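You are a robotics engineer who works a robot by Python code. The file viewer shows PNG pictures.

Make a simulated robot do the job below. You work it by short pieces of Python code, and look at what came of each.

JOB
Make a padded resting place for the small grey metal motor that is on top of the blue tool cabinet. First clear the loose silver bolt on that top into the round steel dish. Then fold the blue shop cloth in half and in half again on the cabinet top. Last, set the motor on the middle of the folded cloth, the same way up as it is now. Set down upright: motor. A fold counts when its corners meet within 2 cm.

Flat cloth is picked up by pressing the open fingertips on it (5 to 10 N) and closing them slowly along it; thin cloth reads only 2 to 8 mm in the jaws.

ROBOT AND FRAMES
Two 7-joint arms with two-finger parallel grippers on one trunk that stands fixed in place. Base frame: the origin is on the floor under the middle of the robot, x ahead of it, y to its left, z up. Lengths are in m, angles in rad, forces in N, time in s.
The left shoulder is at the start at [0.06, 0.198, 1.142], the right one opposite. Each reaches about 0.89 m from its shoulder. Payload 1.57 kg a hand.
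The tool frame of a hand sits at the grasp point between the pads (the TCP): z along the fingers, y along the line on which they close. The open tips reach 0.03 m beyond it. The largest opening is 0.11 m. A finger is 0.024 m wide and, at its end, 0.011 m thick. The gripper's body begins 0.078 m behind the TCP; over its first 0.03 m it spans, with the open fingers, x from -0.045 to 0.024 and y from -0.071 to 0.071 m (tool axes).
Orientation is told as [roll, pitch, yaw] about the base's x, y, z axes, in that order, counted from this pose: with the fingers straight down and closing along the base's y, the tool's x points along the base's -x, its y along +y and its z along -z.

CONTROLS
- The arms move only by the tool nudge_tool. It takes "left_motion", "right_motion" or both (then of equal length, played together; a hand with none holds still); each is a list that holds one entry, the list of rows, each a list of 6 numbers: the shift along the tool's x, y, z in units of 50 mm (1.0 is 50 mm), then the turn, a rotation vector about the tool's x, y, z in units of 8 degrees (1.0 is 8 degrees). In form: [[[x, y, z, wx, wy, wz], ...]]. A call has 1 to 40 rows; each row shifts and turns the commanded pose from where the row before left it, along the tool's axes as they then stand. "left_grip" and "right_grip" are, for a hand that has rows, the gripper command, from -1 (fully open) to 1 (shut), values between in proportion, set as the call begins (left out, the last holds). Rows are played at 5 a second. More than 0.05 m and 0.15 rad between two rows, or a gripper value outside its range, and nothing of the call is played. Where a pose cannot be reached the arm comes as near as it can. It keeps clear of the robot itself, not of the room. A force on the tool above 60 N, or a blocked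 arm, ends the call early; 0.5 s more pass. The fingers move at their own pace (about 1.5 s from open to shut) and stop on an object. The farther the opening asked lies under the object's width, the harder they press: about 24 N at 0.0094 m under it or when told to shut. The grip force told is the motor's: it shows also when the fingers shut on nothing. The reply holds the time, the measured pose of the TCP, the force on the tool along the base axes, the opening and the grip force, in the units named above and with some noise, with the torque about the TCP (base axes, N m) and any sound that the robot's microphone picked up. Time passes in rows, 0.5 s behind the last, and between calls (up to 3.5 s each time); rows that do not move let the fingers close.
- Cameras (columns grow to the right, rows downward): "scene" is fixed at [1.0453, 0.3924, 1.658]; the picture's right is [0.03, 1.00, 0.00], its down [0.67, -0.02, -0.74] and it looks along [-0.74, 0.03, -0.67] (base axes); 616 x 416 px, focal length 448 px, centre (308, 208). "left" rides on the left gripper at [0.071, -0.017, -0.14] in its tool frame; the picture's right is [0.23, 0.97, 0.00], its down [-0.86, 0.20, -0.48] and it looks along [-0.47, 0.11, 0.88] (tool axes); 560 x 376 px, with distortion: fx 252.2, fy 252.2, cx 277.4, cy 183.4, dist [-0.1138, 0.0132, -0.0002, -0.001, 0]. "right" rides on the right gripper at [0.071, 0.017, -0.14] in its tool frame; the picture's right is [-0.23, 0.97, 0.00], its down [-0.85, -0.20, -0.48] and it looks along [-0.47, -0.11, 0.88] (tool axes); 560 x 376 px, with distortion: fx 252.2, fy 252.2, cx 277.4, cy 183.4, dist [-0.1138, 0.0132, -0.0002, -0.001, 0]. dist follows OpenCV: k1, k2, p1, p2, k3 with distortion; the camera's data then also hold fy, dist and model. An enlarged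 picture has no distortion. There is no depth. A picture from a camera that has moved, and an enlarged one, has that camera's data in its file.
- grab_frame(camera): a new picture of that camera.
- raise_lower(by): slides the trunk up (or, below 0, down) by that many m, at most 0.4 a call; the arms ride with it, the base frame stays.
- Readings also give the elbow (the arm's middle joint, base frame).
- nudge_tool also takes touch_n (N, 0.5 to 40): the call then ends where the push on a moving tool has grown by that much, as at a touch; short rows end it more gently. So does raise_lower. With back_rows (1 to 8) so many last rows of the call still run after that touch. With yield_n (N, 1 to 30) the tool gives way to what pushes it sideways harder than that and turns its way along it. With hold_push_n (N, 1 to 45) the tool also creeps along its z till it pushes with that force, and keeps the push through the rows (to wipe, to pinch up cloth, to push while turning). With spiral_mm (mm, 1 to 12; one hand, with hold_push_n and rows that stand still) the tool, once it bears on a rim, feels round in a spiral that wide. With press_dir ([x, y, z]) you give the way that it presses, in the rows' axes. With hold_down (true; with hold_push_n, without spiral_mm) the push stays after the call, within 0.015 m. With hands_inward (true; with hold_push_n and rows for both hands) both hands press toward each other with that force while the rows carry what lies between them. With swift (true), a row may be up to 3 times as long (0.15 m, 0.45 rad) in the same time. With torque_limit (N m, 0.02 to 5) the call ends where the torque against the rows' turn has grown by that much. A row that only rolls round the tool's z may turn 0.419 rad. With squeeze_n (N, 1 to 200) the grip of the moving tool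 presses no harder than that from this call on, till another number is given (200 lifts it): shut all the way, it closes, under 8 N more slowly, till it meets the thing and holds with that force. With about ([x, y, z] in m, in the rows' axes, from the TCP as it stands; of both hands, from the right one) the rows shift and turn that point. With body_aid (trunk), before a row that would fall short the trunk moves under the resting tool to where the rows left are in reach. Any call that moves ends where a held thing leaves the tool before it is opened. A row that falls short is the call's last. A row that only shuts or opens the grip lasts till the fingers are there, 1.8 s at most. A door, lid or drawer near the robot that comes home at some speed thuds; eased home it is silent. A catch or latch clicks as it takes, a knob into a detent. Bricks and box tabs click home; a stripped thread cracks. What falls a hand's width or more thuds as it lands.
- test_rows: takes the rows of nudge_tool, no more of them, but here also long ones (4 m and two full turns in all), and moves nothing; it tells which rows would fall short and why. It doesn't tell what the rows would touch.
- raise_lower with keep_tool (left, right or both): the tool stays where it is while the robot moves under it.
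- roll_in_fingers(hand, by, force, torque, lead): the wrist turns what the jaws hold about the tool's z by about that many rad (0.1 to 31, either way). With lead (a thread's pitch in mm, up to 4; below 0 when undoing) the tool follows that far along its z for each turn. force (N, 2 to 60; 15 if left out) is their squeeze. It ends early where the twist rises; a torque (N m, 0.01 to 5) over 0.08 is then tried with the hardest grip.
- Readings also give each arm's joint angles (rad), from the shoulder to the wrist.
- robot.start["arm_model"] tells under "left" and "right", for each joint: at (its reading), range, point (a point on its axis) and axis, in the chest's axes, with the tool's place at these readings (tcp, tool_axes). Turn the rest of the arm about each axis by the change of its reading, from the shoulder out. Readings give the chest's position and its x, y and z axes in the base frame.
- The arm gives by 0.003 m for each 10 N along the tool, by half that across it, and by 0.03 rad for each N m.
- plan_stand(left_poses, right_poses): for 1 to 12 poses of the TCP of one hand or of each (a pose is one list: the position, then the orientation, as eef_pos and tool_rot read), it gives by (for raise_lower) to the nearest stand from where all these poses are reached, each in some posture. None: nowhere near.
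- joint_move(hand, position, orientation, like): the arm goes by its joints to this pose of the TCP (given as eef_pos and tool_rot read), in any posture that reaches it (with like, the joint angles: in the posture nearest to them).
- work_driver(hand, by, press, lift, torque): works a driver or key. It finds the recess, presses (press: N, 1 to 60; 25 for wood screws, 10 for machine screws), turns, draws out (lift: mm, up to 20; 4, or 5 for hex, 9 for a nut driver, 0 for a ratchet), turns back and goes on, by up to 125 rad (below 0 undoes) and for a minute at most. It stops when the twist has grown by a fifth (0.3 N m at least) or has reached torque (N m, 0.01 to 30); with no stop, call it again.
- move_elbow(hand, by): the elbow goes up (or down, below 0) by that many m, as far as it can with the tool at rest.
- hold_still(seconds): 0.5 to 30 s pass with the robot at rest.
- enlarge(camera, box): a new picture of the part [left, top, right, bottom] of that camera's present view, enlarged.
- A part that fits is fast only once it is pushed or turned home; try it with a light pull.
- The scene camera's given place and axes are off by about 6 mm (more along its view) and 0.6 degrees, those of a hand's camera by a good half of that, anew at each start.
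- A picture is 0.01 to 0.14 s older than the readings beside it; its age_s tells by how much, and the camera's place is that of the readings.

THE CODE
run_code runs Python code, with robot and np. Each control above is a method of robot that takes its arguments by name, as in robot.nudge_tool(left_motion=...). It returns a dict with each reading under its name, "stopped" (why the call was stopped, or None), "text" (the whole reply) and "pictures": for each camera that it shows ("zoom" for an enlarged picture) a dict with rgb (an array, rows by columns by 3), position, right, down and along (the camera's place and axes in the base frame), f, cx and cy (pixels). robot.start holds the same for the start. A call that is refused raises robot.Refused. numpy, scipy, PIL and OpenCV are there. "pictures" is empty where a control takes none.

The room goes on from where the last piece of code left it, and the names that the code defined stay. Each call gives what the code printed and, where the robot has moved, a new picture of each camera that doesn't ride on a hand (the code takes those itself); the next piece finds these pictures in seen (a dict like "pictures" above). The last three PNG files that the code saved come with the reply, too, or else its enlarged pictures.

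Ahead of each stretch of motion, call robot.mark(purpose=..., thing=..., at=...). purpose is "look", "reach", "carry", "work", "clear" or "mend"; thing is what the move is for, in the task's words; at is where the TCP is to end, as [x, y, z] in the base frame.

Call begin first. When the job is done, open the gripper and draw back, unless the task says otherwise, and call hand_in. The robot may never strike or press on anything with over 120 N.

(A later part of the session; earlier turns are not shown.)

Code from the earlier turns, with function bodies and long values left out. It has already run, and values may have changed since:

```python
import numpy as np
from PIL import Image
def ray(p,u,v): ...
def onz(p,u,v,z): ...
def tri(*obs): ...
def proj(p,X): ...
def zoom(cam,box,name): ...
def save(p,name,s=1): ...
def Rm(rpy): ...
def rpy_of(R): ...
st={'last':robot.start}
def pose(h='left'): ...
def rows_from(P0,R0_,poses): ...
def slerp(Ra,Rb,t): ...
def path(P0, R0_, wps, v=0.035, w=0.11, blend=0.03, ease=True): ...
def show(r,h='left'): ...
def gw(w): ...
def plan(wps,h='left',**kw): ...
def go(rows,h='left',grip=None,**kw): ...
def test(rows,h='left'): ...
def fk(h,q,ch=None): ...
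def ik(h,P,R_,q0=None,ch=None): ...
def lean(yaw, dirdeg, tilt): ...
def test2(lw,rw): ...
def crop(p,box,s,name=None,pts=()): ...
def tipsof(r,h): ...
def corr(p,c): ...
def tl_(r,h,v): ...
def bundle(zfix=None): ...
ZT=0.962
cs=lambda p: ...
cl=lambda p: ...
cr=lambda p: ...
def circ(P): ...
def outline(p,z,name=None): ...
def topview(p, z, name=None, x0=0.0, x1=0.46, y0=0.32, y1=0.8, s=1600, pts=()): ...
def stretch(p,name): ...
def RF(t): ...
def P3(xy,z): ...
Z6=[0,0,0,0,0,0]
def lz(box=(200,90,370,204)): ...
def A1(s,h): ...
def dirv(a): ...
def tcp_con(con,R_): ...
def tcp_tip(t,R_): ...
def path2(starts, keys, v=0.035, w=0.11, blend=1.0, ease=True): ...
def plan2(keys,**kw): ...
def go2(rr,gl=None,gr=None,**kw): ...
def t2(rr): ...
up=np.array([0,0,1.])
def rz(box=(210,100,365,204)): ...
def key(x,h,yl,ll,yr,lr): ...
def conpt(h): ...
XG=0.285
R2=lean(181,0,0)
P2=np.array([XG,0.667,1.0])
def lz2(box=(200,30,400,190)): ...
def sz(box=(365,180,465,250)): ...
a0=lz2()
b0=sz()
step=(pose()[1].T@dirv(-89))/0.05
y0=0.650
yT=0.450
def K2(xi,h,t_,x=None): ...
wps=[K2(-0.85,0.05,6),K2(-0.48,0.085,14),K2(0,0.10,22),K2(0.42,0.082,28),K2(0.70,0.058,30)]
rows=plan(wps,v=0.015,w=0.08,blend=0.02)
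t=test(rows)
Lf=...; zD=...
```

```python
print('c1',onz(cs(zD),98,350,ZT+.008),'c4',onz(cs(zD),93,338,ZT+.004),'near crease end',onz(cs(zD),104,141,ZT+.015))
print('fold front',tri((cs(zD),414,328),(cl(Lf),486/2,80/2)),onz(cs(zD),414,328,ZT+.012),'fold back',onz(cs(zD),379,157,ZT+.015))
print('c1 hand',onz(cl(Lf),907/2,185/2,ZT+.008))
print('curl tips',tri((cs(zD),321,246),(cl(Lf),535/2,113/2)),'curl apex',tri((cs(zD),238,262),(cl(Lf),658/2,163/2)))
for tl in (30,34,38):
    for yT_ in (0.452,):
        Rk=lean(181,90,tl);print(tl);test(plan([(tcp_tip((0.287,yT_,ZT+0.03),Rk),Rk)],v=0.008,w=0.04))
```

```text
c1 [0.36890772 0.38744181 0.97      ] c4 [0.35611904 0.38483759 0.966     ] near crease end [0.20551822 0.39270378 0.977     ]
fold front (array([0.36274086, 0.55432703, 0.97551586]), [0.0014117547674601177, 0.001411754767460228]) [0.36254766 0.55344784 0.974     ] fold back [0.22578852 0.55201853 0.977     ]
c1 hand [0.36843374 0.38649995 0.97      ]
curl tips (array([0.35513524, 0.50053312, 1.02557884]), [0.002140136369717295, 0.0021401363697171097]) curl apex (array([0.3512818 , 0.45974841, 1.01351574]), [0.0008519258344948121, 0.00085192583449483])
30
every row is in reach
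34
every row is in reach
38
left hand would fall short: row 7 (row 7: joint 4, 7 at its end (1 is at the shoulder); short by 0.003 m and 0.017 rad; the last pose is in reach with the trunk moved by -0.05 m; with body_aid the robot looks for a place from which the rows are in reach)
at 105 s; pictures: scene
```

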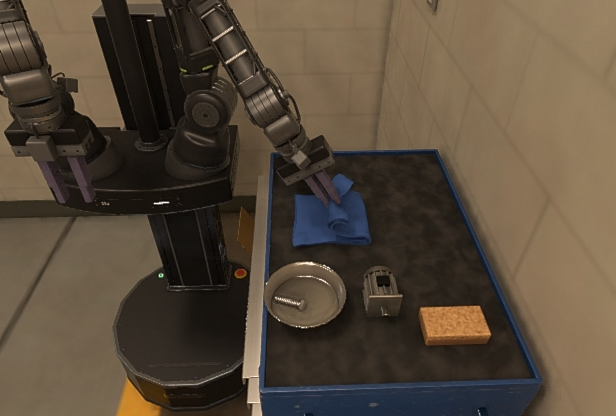

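```python
Rk=lean(181,90,33);Pk=tcp_tip((0.287,0.449,ZT+0.031),Rk)
rows=plan([(tcp_tip((0.287,0.461,ZT+0.044),Rk),Rk),(Pk,Rk)],v=0.008,w=0.04,blend=0.008);t=test(rows)
robot.mark(purpose='work',thing='blue shop cloth, second fold',at=Pk.tolist())
r=go(rows)
Lf=robot.grab_frame(camera='left')['pictures']['left'];save(Lf,'l.png',2)
zD=zoom('scene',[270,160,420,262],'zD.png')
topview(cs(zD),ZT+.012,'top.png',x0=0.15,x1=0.40,y0=0.35,y1=0.60,s=3000).shape
```

```text
every row is in reach
t 106.9 stopped None pos [0.2868, 0.433, 1.0188] rot [-0.577, 0.009, -3.129] F [0.6, 0.0, 0.0] w 0.0093 g 23.0 q [1.669, -0.721, 1.14, 2.545, -0.346, 0.461, 2.96] elbow [0.1089, 0.1028, 1.4316] chest [0.0008, 0.0003, 1.1441]
  > left joints allow a turn about the tool's z of: [6.283, -1.222]
at 107 s; pictures: scene, l.png, zD.png, top.png
```

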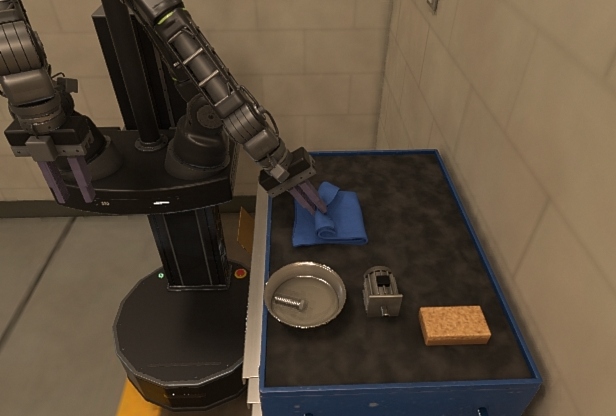

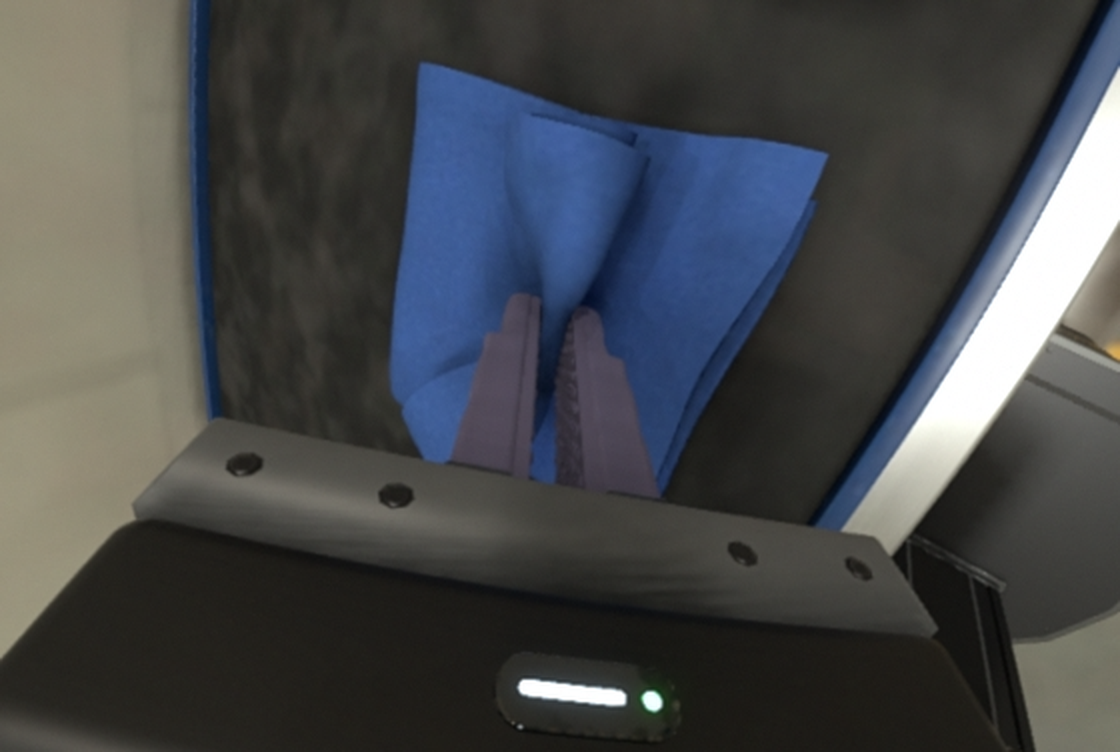

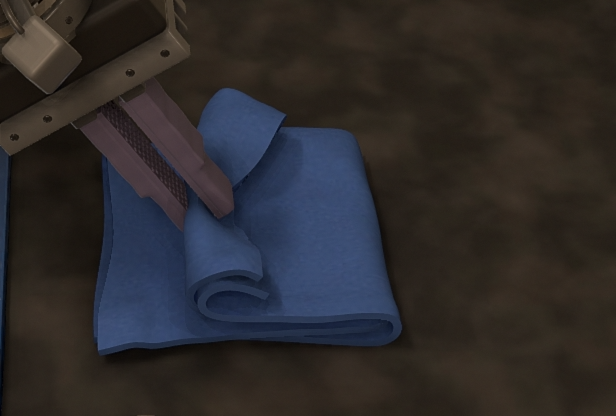

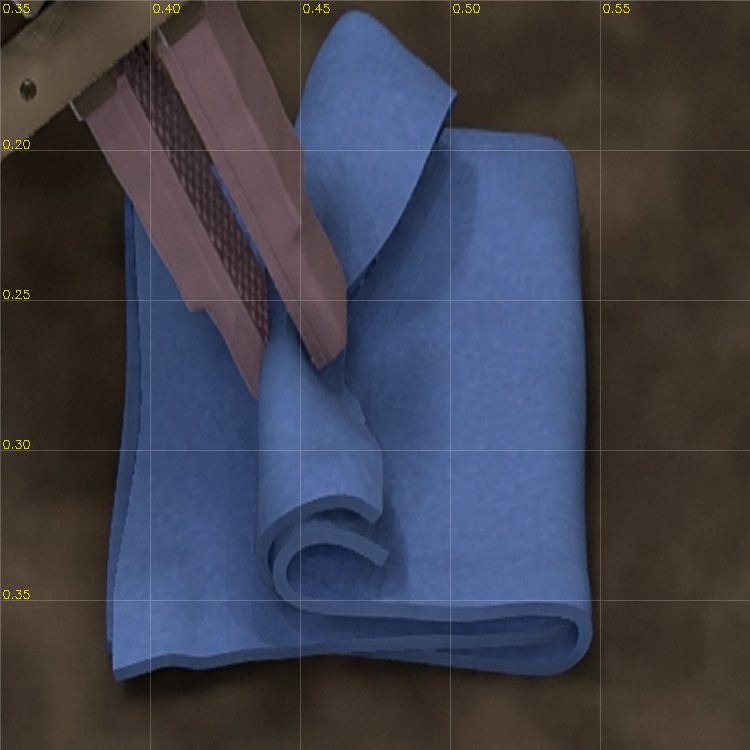

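```python
Rk=lean(179,90,31);Pk=tcp_tip((0.287,0.4445,ZT+0.031),Rk)
rows=plan([(Pk,Rk)],v=0.003,w=0.03,ease=False);t=test(rows)
r=go(rows)
P,R_=pose()
robot.mark(purpose='clear',thing='blue shop cloth',at=(P+0.005*up).tolist())
r=go(rows_from(P,R_,[(P+dz*up,R_) for dz in (0.001,0.003,0.005,0.005)]),grip=gw(0.045))
Lf=robot.grab_frame(camera='left')['pictures']['left'];save(Lf,'l.png',2)
zD=zoom('scene',[270,160,420,262],'zD.png')
topview(cs(zD),ZT+.012,'top.png',x0=0.15,x1=0.40,y0=0.35,y1=0.60,s=3000).shape
```

```text
every row is in reach
t 107.6 stopped None pos [0.2854, 0.4287, 1.0186] rot [-0.542, -0.003, 3.13] F [0.1, 0.4, 0.2] w 0.0093 g 23.3 q [1.651, -0.717, 1.11, 2.539, -0.276, 0.478, 2.852] elbow [0.1103, 0.1051, 1.4349] chest [0.0007, 0.0004, 1.1438]
  > left joints allow a turn about the tool's z of: [6.283, -1.222]
t 108.5 stopped None pos [0.2871, 0.4289, 1.0238] rot [-0.542, -0.003, 3.13] F [0.0, -0.8, -0.4] w 0.0453 g 0.1 q [1.667, -0.759, 1.108, 2.532, -0.178, 0.487, 2.756] elbow [0.1122, 0.0962, 1.433] chest [0.0007, 0.0002, 1.1441]
  > left joints allow a turn about the tool's z of: [6.283, -1.222]
at 109 s; pictures: scene, l.png, zD.png, top.png
```

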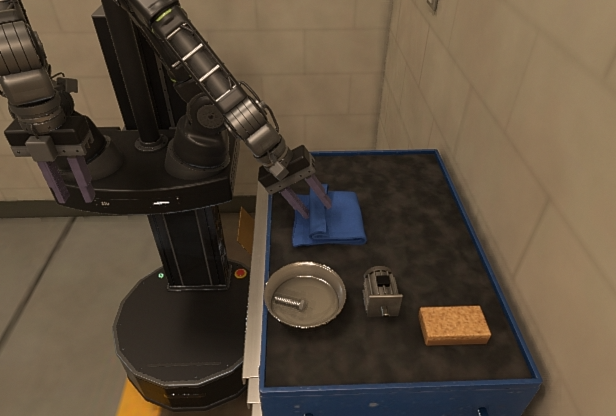

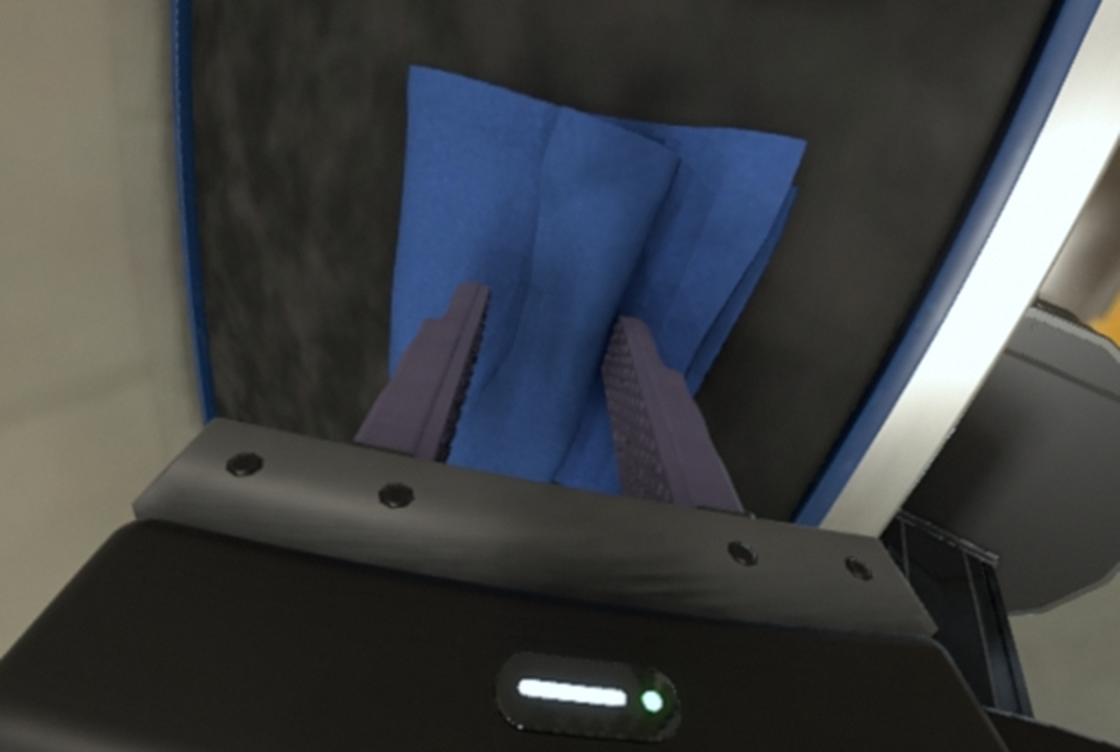

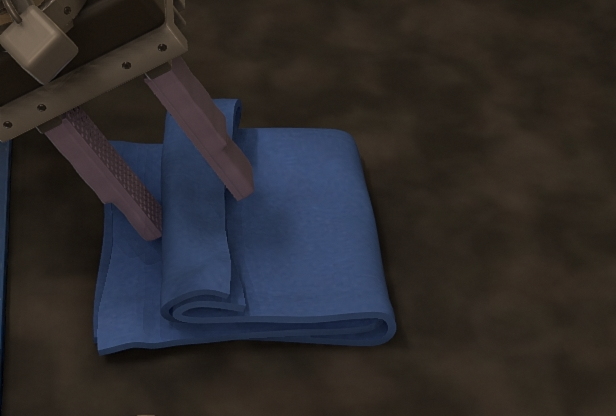

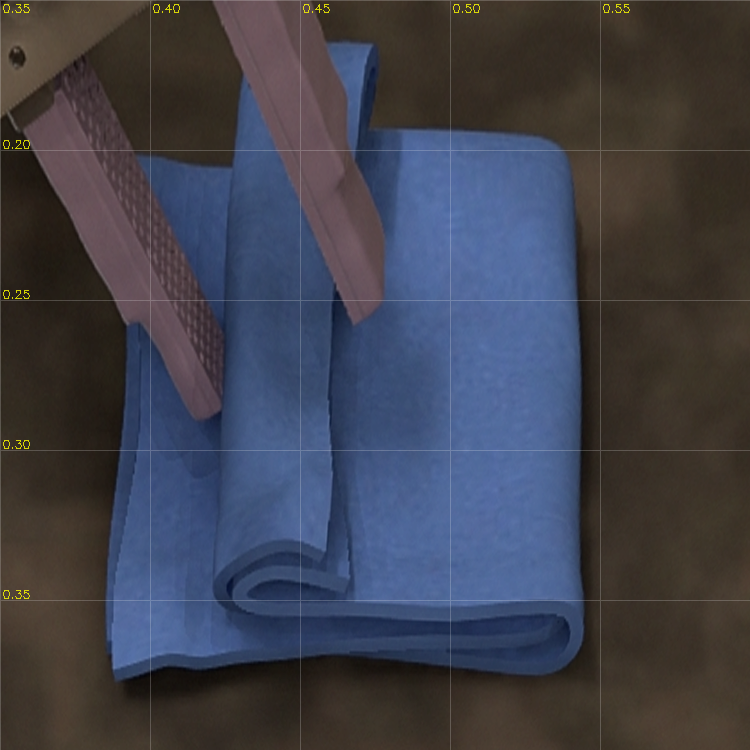

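```python
Rk=lean(179,90,4);Pk=tcp_tip((0.287,0.437,ZT+0.020),Rk)
Rm_=lean(179,90,18)
rows=plan([(tcp_tip((0.287,0.440,ZT+0.035),Rm_),Rm_),(Pk,Rk)],v=0.008,w=0.08,blend=0.008);t=test(rows)
robot.mark(purpose='work',thing='blue shop cloth, unroll the curled end',at=Pk.tolist())
r=go(rows,grip=gw(0.085))
Lf=robot.grab_frame(camera='left')['pictures']['left'];save(Lf,'l.png',2)
zD=zoom('scene',[270,160,420,262],'zD.png')
```

```text
every row is in reach
t 110.6 stopped None pos [0.2869, 0.4359, 1.0103] rot [-0.074, -0.003, 3.123] F [-1.6, -0.1, -0.3] w 0.0853 g 0.0 q [1.62, -0.347, 0.845, 2.288, -0.063, 0.787, 2.396] elbow [0.0894, 0.2278, 1.4517] chest [0.0004, 0.0005, 1.1438]
  > left joints allow a turn about the tool's z of: [5.76, -1.396]
at 111 s; pictures: scene, l.png, zD.png
```

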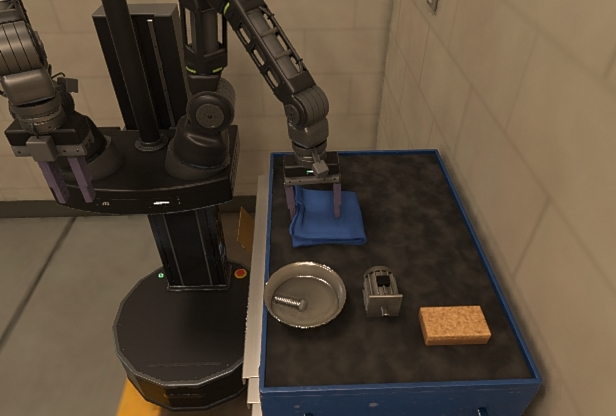

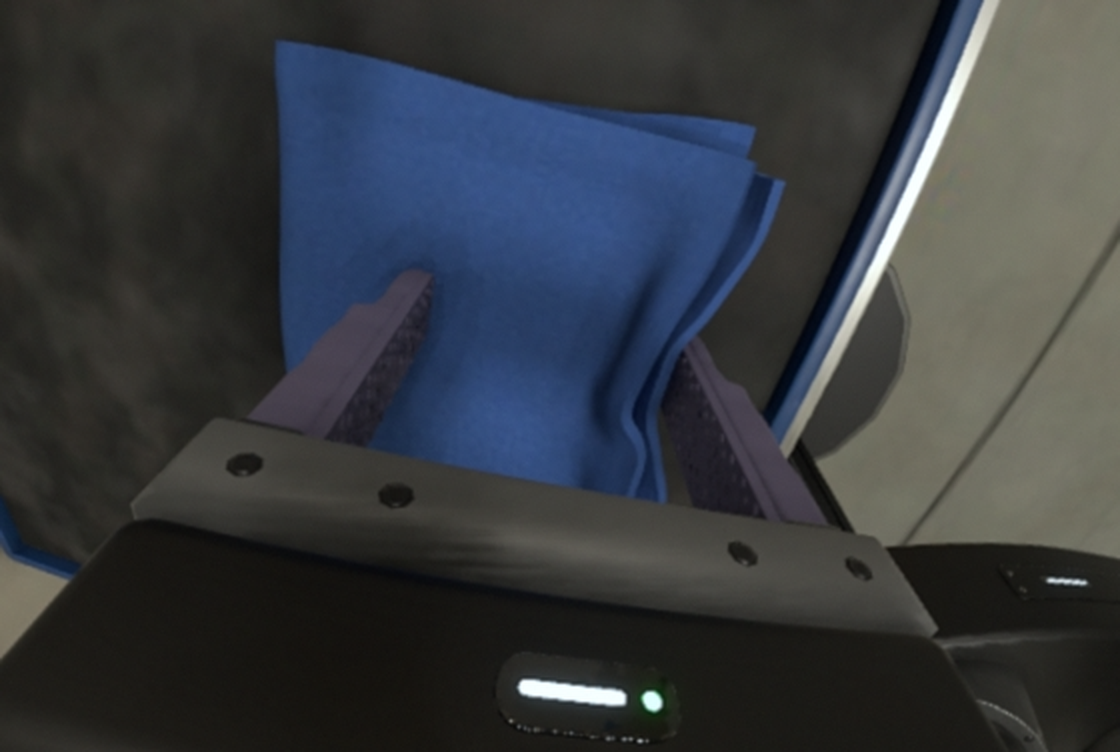

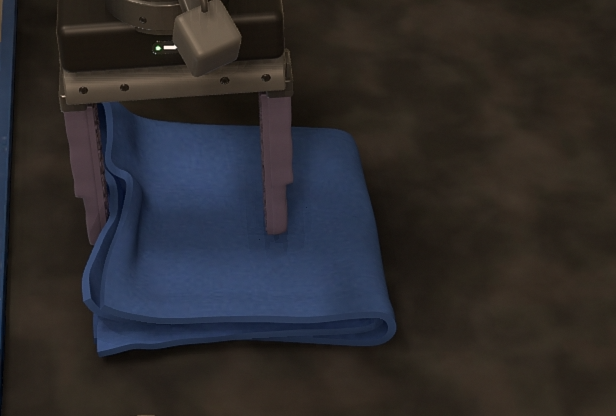

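```python
P,R_=pose();Rk=lean(179,90,0)
Pe=np.array([0.30,0.415,1.07])
robot.mark(purpose='clear',thing='blue shop cloth',at=Pe.tolist())
rows=plan([(P+[0,-0.026,0.005],Rk),(P+[0.003,-0.028,0.03],Rk),(Pe,Rk)],v=0.012,w=0.05,blend=0.008);t=test(rows)
r=go(rows,grip=gw(0.095))
Lf=robot.grab_frame(camera='left')['pictures']['left'];save(Lf,'l.png',2)
zD=zoom('scene',[275,180,385,254],'zD.png');save(zD,'zD.png',2)
```

```text
every row is in reach
t 112.8 stopped None pos [0.3007, 0.4132, 1.0723] rot [-0.002, 0.004, 3.125] F [0.3, 1.0, -0.3] w 0.0953 g 0.0 q [1.508, -0.435, 0.759, 2.176, 0.051, 1.037, 2.342] elbow [0.0792, 0.1968, 1.4543] chest [0.0004, 0.0003, 1.1438]
  > left joints allow a turn about the tool's z of: [5.76, -1.396]
at 113 s; pictures: scene, l.png, zD.png
```

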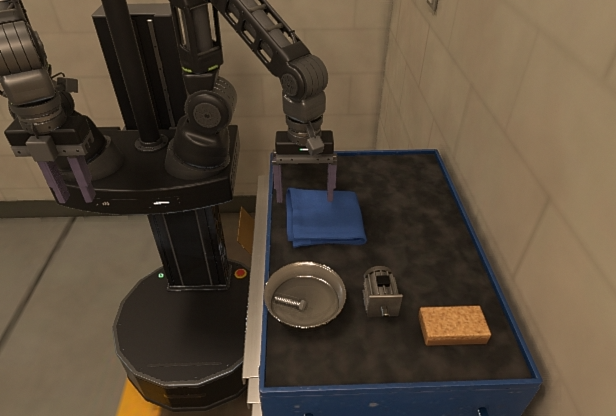

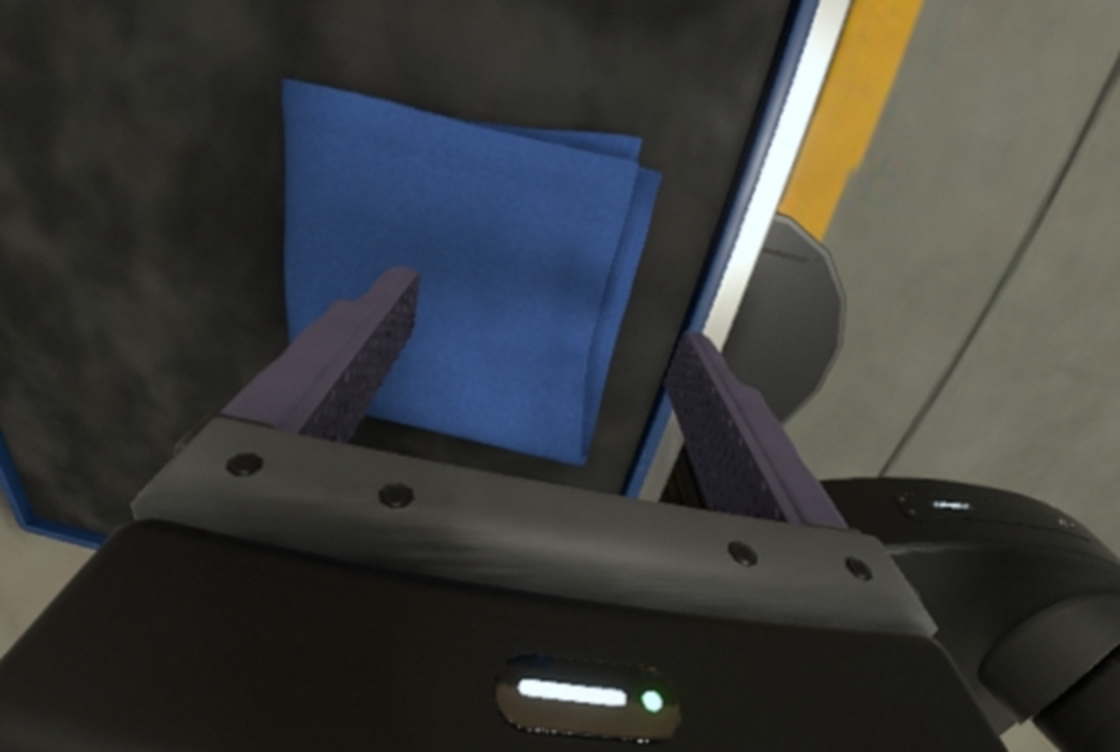

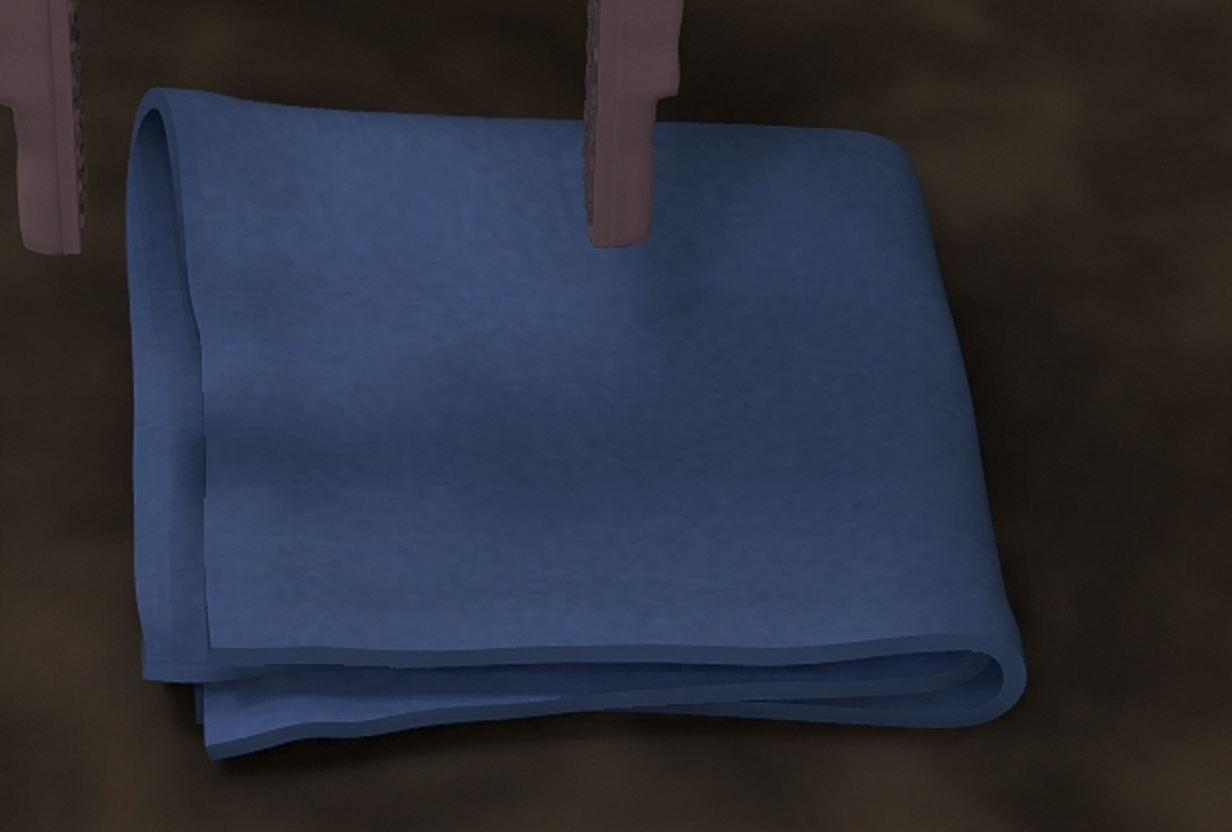

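```python
zl_=zoom('left',[270,40,370,107],'a.png')
zs_=zoom('scene',[275,222,325,256],'b.png')
print({k:v for k,v in zl_.items() if k in('f','cx','cy')},zs_['rgb'].shape)
C={}
C['c3']=tri((cs(zD),105,325),(cl(Lf),638/2,167/2));C['c2']=tri((cs(zD),71,334),(cl(Lf),660/2,173/2));C['c1']=tri((cs(zD),102.5,372.5),(cl(Lf),641/2,139/2))
print(C);print('c4',onz(cs(zD),98,361,ZT))
print('crease end upper',tri((cs(zD),80,45),(cl(Lf),585/2,464/2)))
```

```text
{'f': 1268.9, 'cx': 52.2, 'cy': 763.8} (416, 616, 3)
{'c3': (array([0.35551441, 0.38854107, 0.98027273]), [0.0002330767979858692, 0.00023307679798580957]), 'c2': (array([0.35464902, 0.37627115, 0.97463701]), [0.001123951454544925, 0.0011239514545449125]), 'c1': (array([0.3665953 , 0.38756517, 0.96569956]), [0.0006477296929398678, 0.0006477296929398339])}
c4 [0.35658685 0.38520776 0.962     ]
crease end upper (array([0.20987784, 0.37903579, 1.00187204]), [0.0009169478611957919, 0.0009169478611958068])
at 113 s; pictures: a.png, b.png
```

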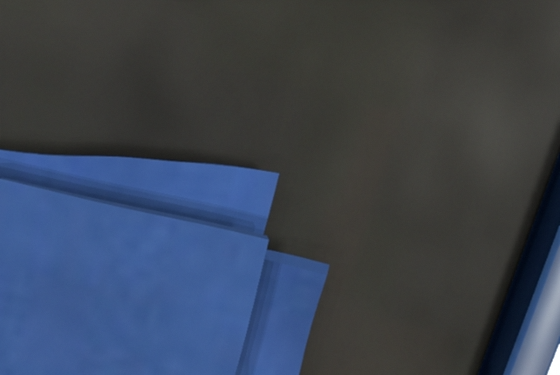

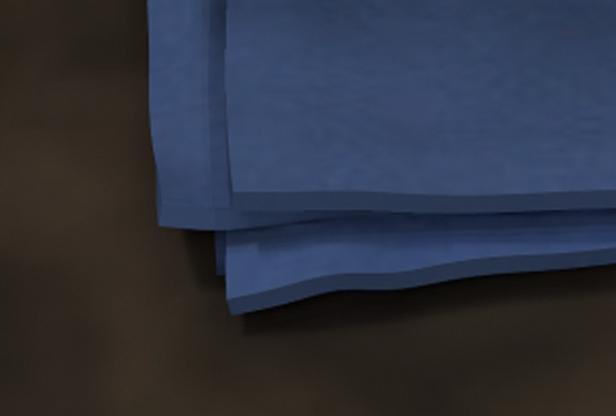

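```python
C={'c3':tri((cs(zs_),231,191),(cl(zl_),268,238))[0],'c2':tri((cs(zs_),157,212),(cl(zl_),329,264))[0],'c1':tri((cs(zs_),226,299),(cl(zl_),279,173))[0],'c4':onz(cs(zs_),217,274,ZT)+[0,0,.004]}
for k,v in C.items():print(k,v.round(4))
import itertools
for a,b in itertools.combinations(C,2):print(a,b,np.linalg.norm(C[a]-C[b]).round(4),np.linalg.norm((C[a]-C[b])[:2]).round(4))
topview(cl(Lf),ZT+.018,'top.png',x0=0.15,x1=0.40,y0=0.35,y1=0.60,s=3000).shape
zm=zoom('scene',[340,255,433,325],'m.png');save(zm,'m.png',2)
zm2=zoom('left',[0,0,280,188],'m2.png')
```

```text
c3 [0.3575 0.3889 0.983 ]
c2 [0.3552 0.3759 0.9758]
c1 [0.367  0.3873 0.966 ]
c4 [0.3568 0.3853 0.966 ]
c3 c2 0.015 0.0131
c3 c1 0.0195 0.0096
c3 c4 0.0173 0.0036
c2 c1 0.0191 0.0164
c2 c4 0.0137 0.0095
c1 c4 0.0104 0.0104
at 113 s; pictures: top.png, m.png, m2.png
```

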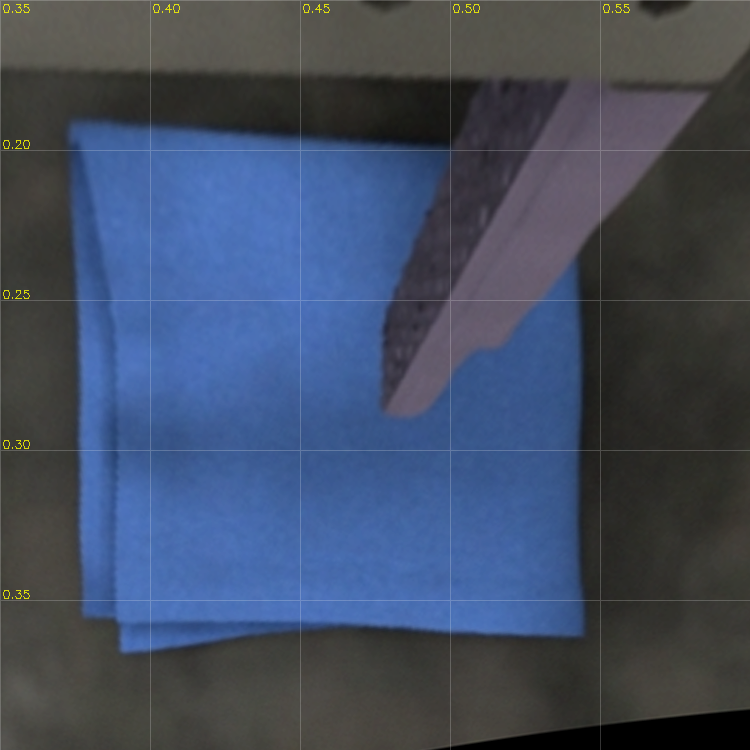

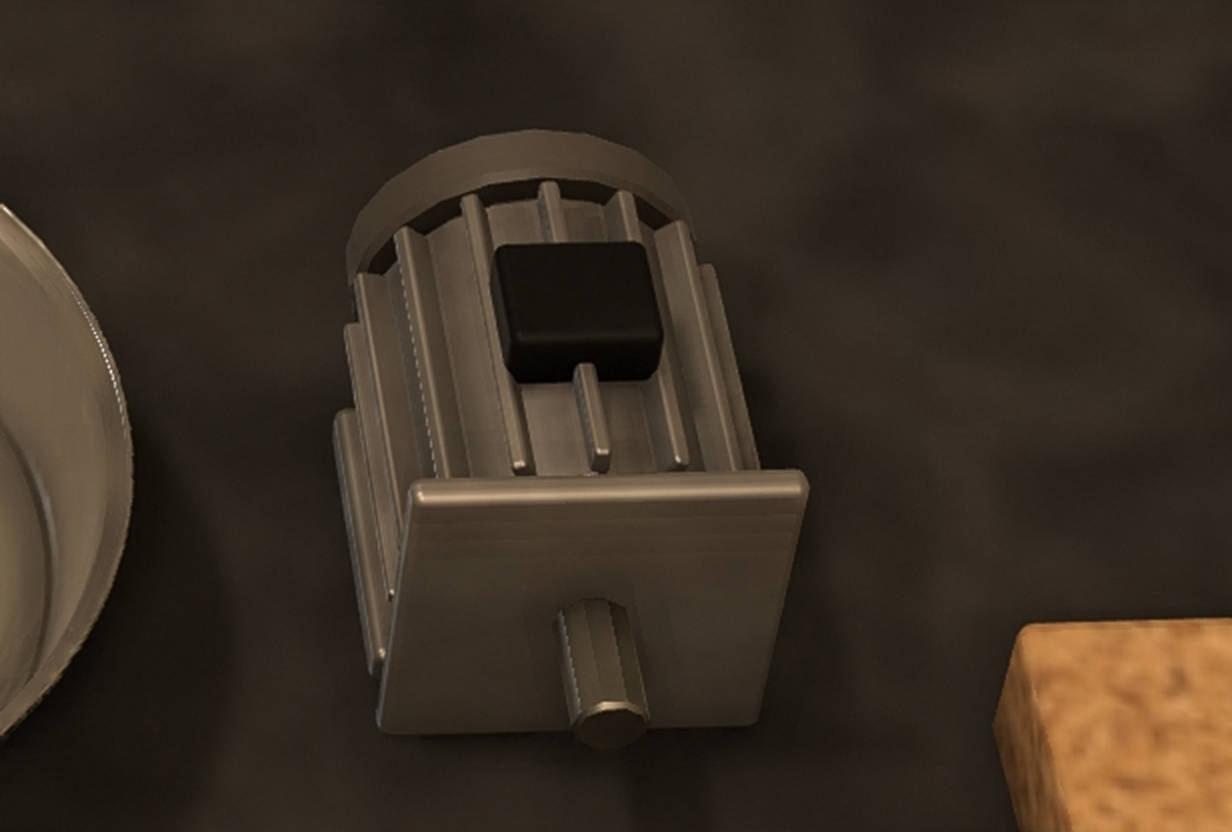

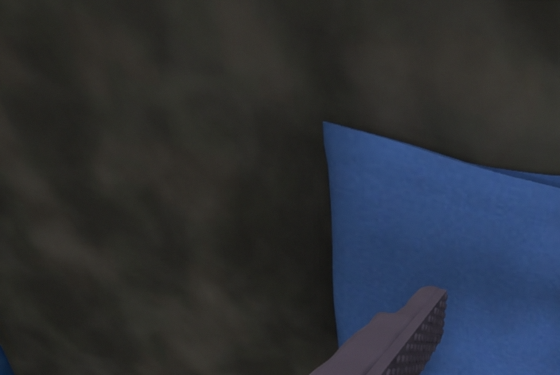

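```python
print([onz(cs(zm),u/2,v/2,ZT+h).round(4) for u,v,h in ((380,732,0),(757,724,0),(412,490,.06),(808,480,.06),(535,130,.06),(610,725,.031),(578,290,.068))])
RM=lean(180,0,12)
Pm=np.array([0.513,0.550,ZT+0.031])-0.012*RM[:,2]
Ph=Pm-0.085*RM[:,2]
robot.mark(purpose='reach',thing='grey motor',at=Pm.tolist())
dP=np.array([0.278-0.514,0.4625-0.550,0.016])
test2([(Ph,RM),(Pm,RM),(Pm+[-0.01,0,0.06],RM),(Pm+dP+0.04*up,RM),(Pm+dP,RM)],None)
rows=plan([(Ph+[-0.03,-0.02,0.003],RM),(Ph,RM)],v=0.04);t=test(rows)
if 'every row' in t['text']:
    r=go(rows,grip=gw(0.082))
    Lf=robot.grab_frame(camera='left')['pictures']['left'];save(Lf,'l.png',2)
    topview(cl(Lf),ZT+.031,'top.png',x0=0.43,x1=0.63,y0=0.45,y1=0.65,s=3500,pts=[(0.513,0.55),(0.513,0.509),(0.513,0.591)]).shape
```

```text
[array([0.5474, 0.5205, 0.962 ]), array([0.5479, 0.5793, 0.962 ]), array([0.5473, 0.5201, 1.022 ]), array([0.5475, 0.579 , 1.022 ]), array([0.4776, 0.5492, 1.022 ]), array([0.5691, 0.5492, 0.993 ]), array([0.5169, 0.5488, 1.03  ])]
every row is in reach
every row is in reach
t 115.4 stopped None pos [0.4928, 0.5506, 1.0861] rot [0.003, 0.202, 3.14] F [0.2, 0.1, 0.6] w 0.0824 g 0.1 q [1.26, 0.438, 0.923, 1.333, -0.6, 1.218, 2.782] elbow [0.1312, 0.4185, 1.3549] chest [0.0008, 0.001, 1.144]
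  > left joints allow a turn about the tool's z of: [5.934, -0.349]
at 115 s; pictures: scene, l.png, top.png
```

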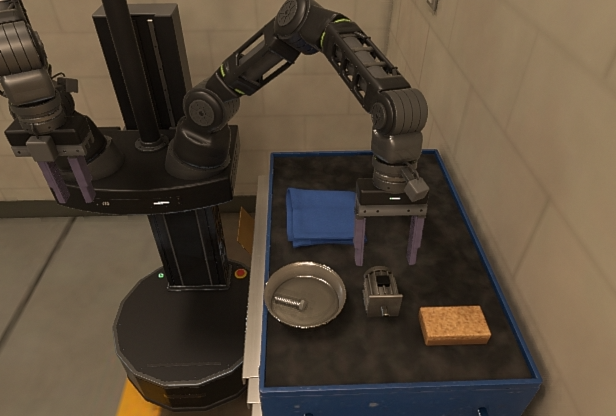

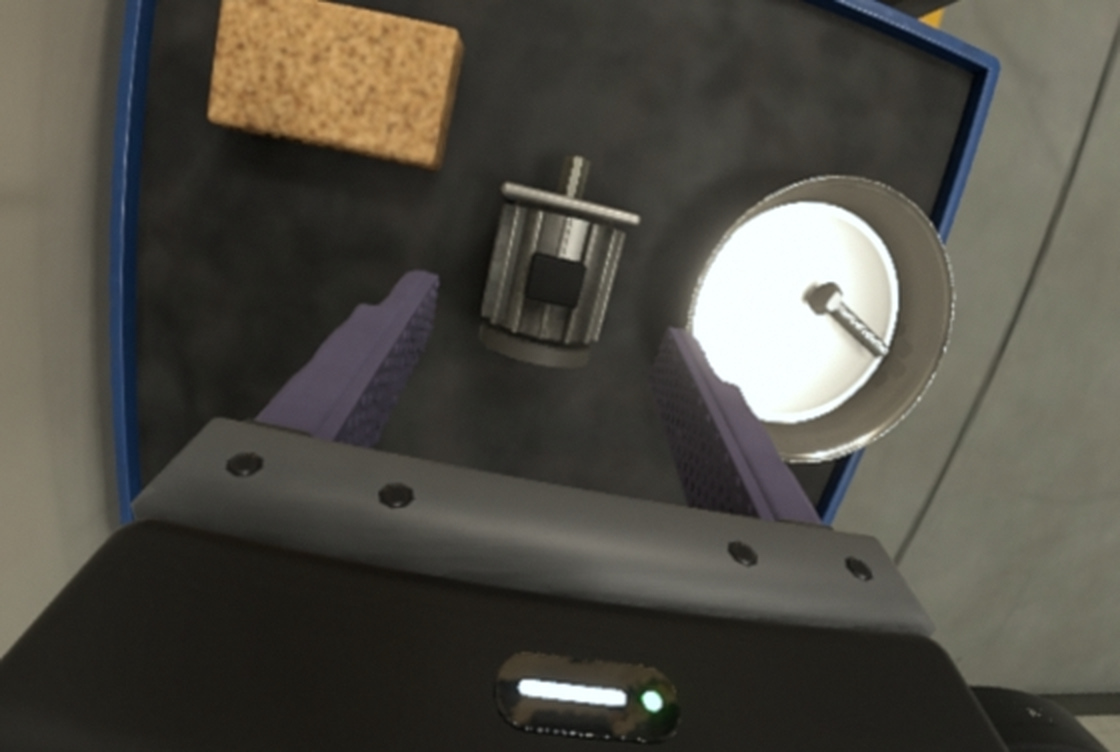

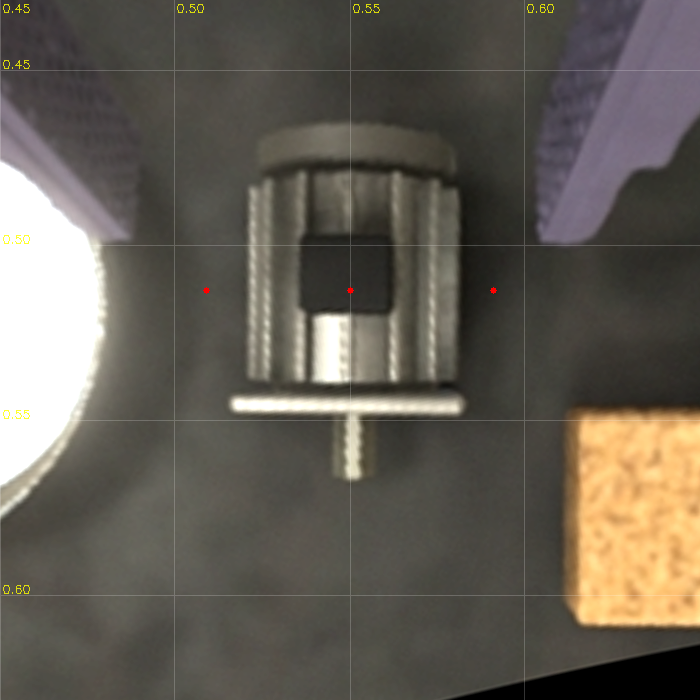

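```python
Pm=np.array([0.513,0.551,ZT+0.031])-0.011*RM[:,2]
robot.mark(purpose='reach',thing='grey motor',at=Pm.tolist())
rows=plan([(Pm,RM)],v=0.018);t=test(rows)
r=go(rows)
r=go([Z6],grip=1.0)
print(r['left_wrist_torque'])
Lf=robot.grab_frame(camera='left')['pictures']['left'];save(Lf,'l.png',2)
```

```text
every row is in reach
t 117.3 stopped None pos [0.5103, 0.5509, 1.003] rot [-0.001, 0.211, 3.14] F [0.2, 0.3, 0.9] w 0.0824 g 0.1 q [1.216, 0.564, 0.853, 1.398, -0.707, 1.056, 2.847] elbow [0.152, 0.4388, 1.3211] chest [0.0022, 0.0029, 1.1449]
  > left joints allow a turn about the tool's z of: [5.934, -0.175]
t 118.7 stopped None pos [0.5104, 0.551, 1.0032] rot [0.003, 0.214, -3.137] F [0.2, 0.0, -0.3] w 0.0593 g 24.0 q [1.218, 0.562, 0.852, 1.398, -0.7, 1.052, 2.847] elbow [0.1501, 0.437, 1.3226] chest [0.0024, 0.0028, 1.1449]
  > left joints allow a turn about the tool's z of: [5.934, -0.175]
[0.11, -0.05, 0.06]
at 119 s; pictures: scene, l.png
```

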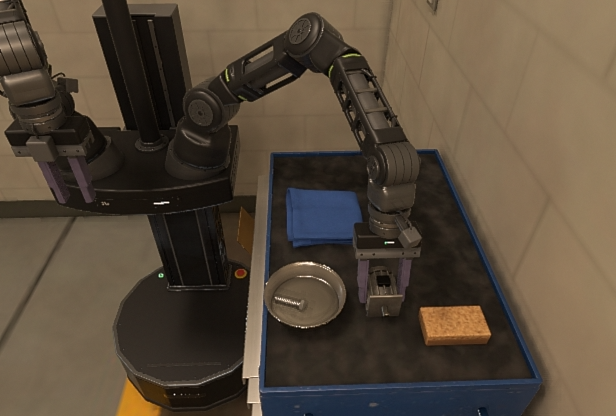

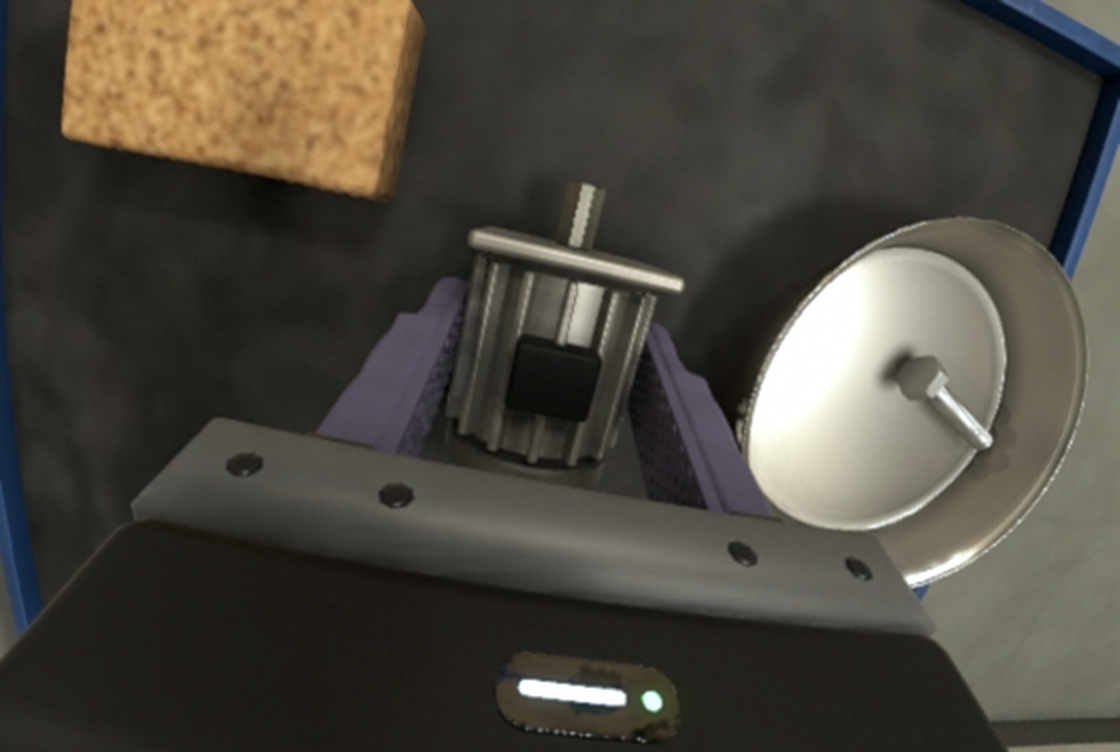

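```python
Pm0,_=pose();dP=np.array([0.278-0.515,0.4625-0.551,0.0])
robot.mark(purpose='carry',thing='grey motor onto the folded cloth',at=(Pm0+dP+0.014*up).tolist())
rows=plan([(Pm0+[-0.005,0,0.058],RM),(Pm0+dP*0.92+0.058*up,RM),(Pm0+dP+0.034*up,RM)],v=0.022,blend=0.022);t=test(rows)
r=go(rows);print(r['left_wrist_torque'])
Lf=robot.grab_frame(camera='left')['pictures']['left'];save(Lf,'l.png',2)
zD=zoom('scene',[265,160,405,255],'zD.png')
```

```text
every row is in reach
t 122.5 stopped None pos [0.2732, 0.4622, 1.0379] rot [0.0, 0.208, 3.138] F [0.1, 1.0, -6.9] w 0.0593 g 23.6 q [1.599, -0.412, 0.562, 2.278, 0.302, 0.826, 1.908] elbow [0.0825, 0.2114, 1.4549] chest [0.0019, 0.0025, 1.1454]
  > left joints allow a turn about the tool's z of: [6.109, -1.571]
[0.0, 0.04, -0.03]
at 123 s; pictures: scene, l.png, zD.png
```

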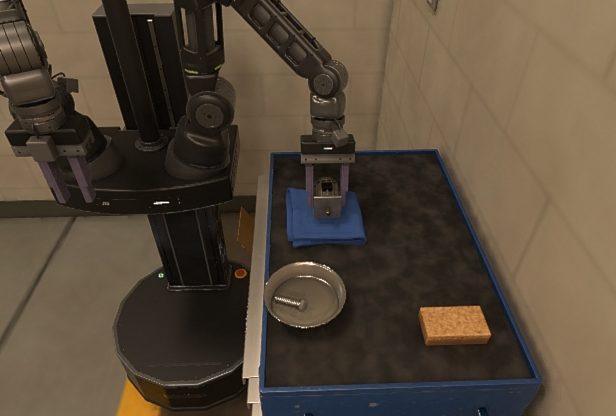

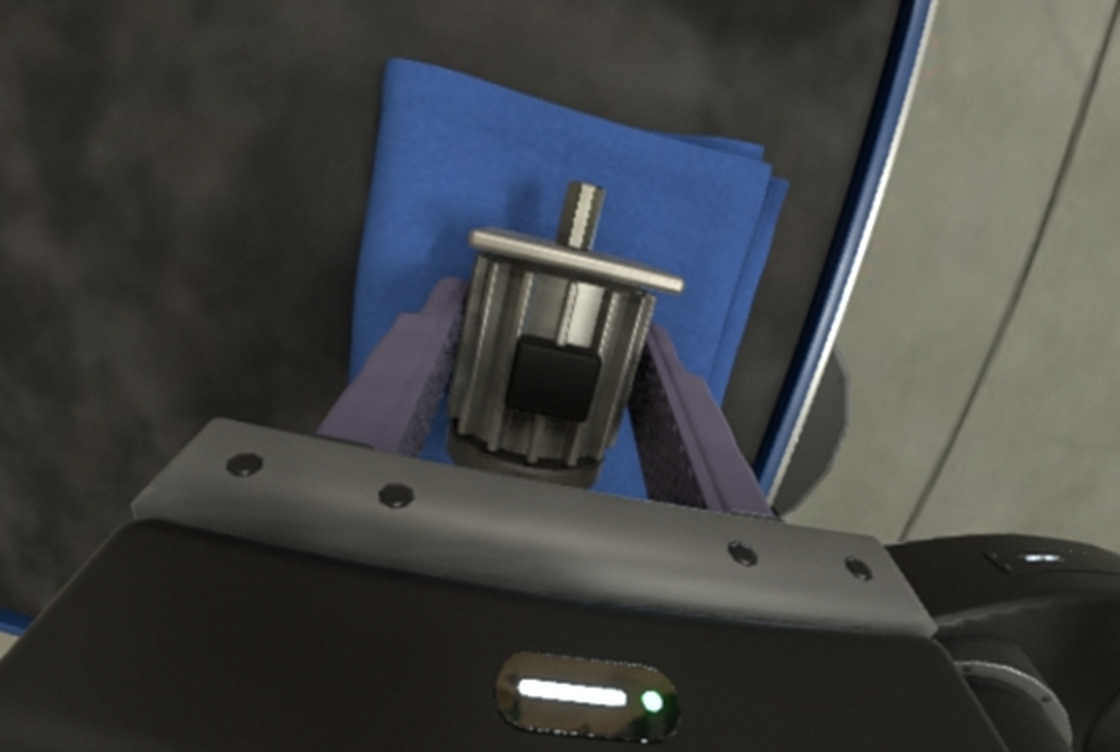

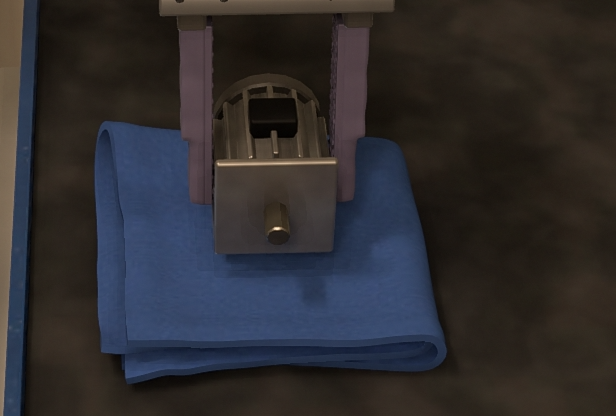

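```python
Pn,_=pose();Pe=np.array([0.2745,0.4622,Pm0[2]+0.003])
robot.mark(purpose='carry',thing='grey motor onto the folded cloth',at=[0.2745,0.4622,float(Pm0[2]+0.011)])
r=go(plan([(Pe,RM)],v=0.0025,ease=False),touch_n=6)
r=robot.hold_still(seconds=0.5);st['last']=r;show(r);print('base height',r['left_eef_pos'][2]-Pm0[2])
zD=zoom('scene',[275,180,385,254],'zD.png');save(zD,'zD.png',2)
```

```text
t 125.2 stopped stopped in row 11 (left hand): the force on the tool changed by as much as was asked; the commanded pose now lies on the row's line, as far along as the tool got pos [0.2731, 0.4632, 1.021] rot [0.001, 0.208, 3.138] F [-0.4, -0.3, -3.8] w 0.0593 g 24.5 q [1.606, -0.367, 0.578, 2.297, 0.288, 0.763, 1.913] elbow [0.0828, 0.2252, 1.4531] chest [0.0018, 0.0024, 1.1454]
  > left joints allow a turn about the tool's z of: [6.109, -1.571]
  > stopped in row 11 (left hand): the force on the tool changed by as much as was asked; the commanded pose now lies on the row's line, as far along as the tool got
t 125.7 stopped None pos [0.272, 0.4631, 1.0227] rot [0.001, 0.208, 3.138] F [0.7, 0.3, -5.5] w 0.0593 g 23.7 q [1.604, -0.37, 0.576, 2.295, 0.288, 0.768, 1.913] elbow [0.0836, 0.2235, 1.4509] chest [0.0018, 0.0024, 1.1454]
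base height 0.01949999999999985
at 126 s; pictures: scene, zD.png
```

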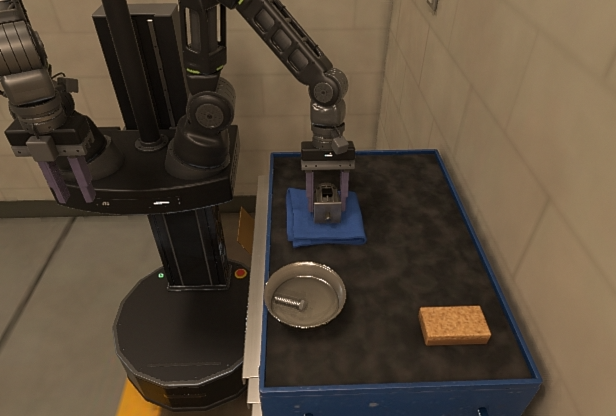

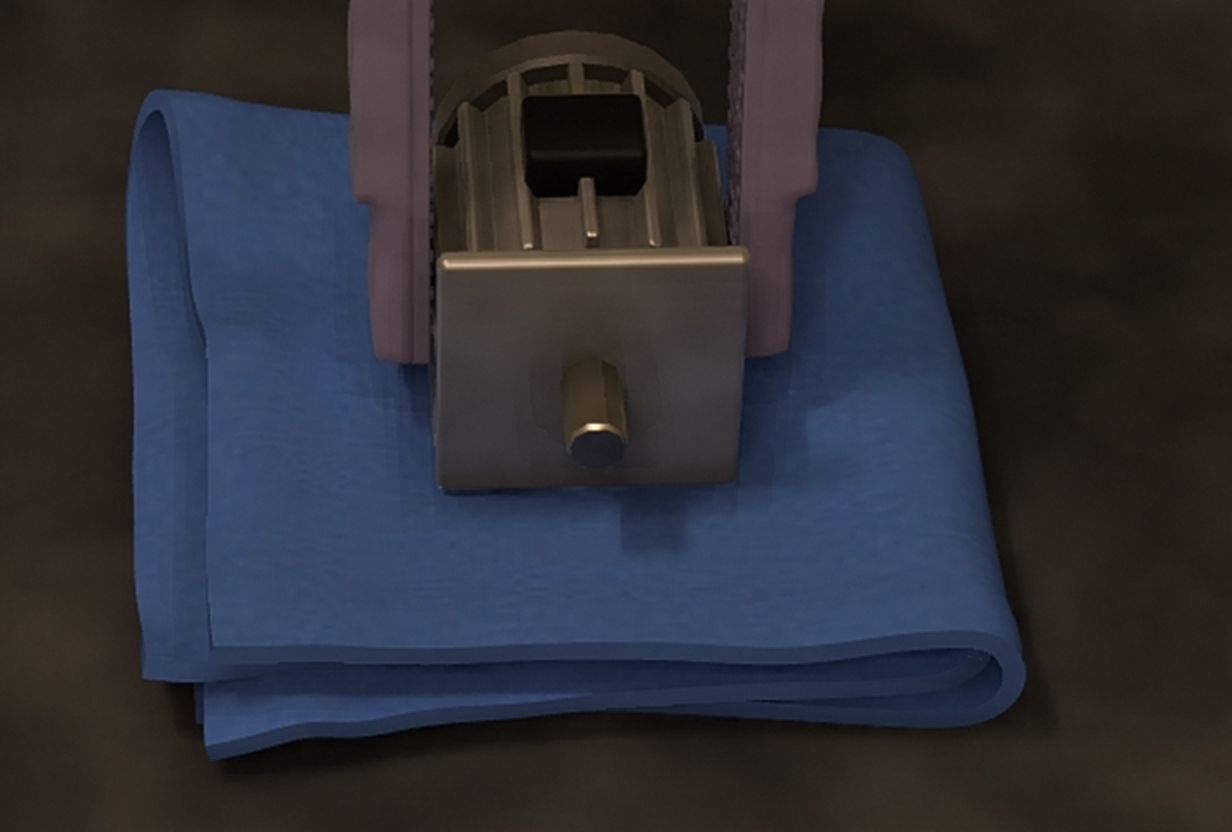

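```python
P,R_=pose()
r=go(rows_from(P,R_,[(P-dz*up,R_) for dz in (0.0012,0.0024,0.0033,0.0033,0.0033)]))
print('base height',r['left_eef_pos'][2]-Pm0[2],r['left_wrist_torque'])
```

```text
t 126.8 stopped None pos [0.2735, 0.4622, 1.0198] rot [0.001, 0.21, -3.138] F [0.1, 0.0, -2.1] w 0.0593 g 24.1 q [1.606, -0.365, 0.579, 2.3, 0.288, 0.756, 1.92] elbow [0.0836, 0.224, 1.4522] chest [0.0018, 0.0009, 1.1436]
  > left joints allow a turn about the tool's z of: [6.109, -1.571]
base height 0.016599999999999948 [-0.03, -0.03, -0.04]
at 127 s; pictures: scene
```

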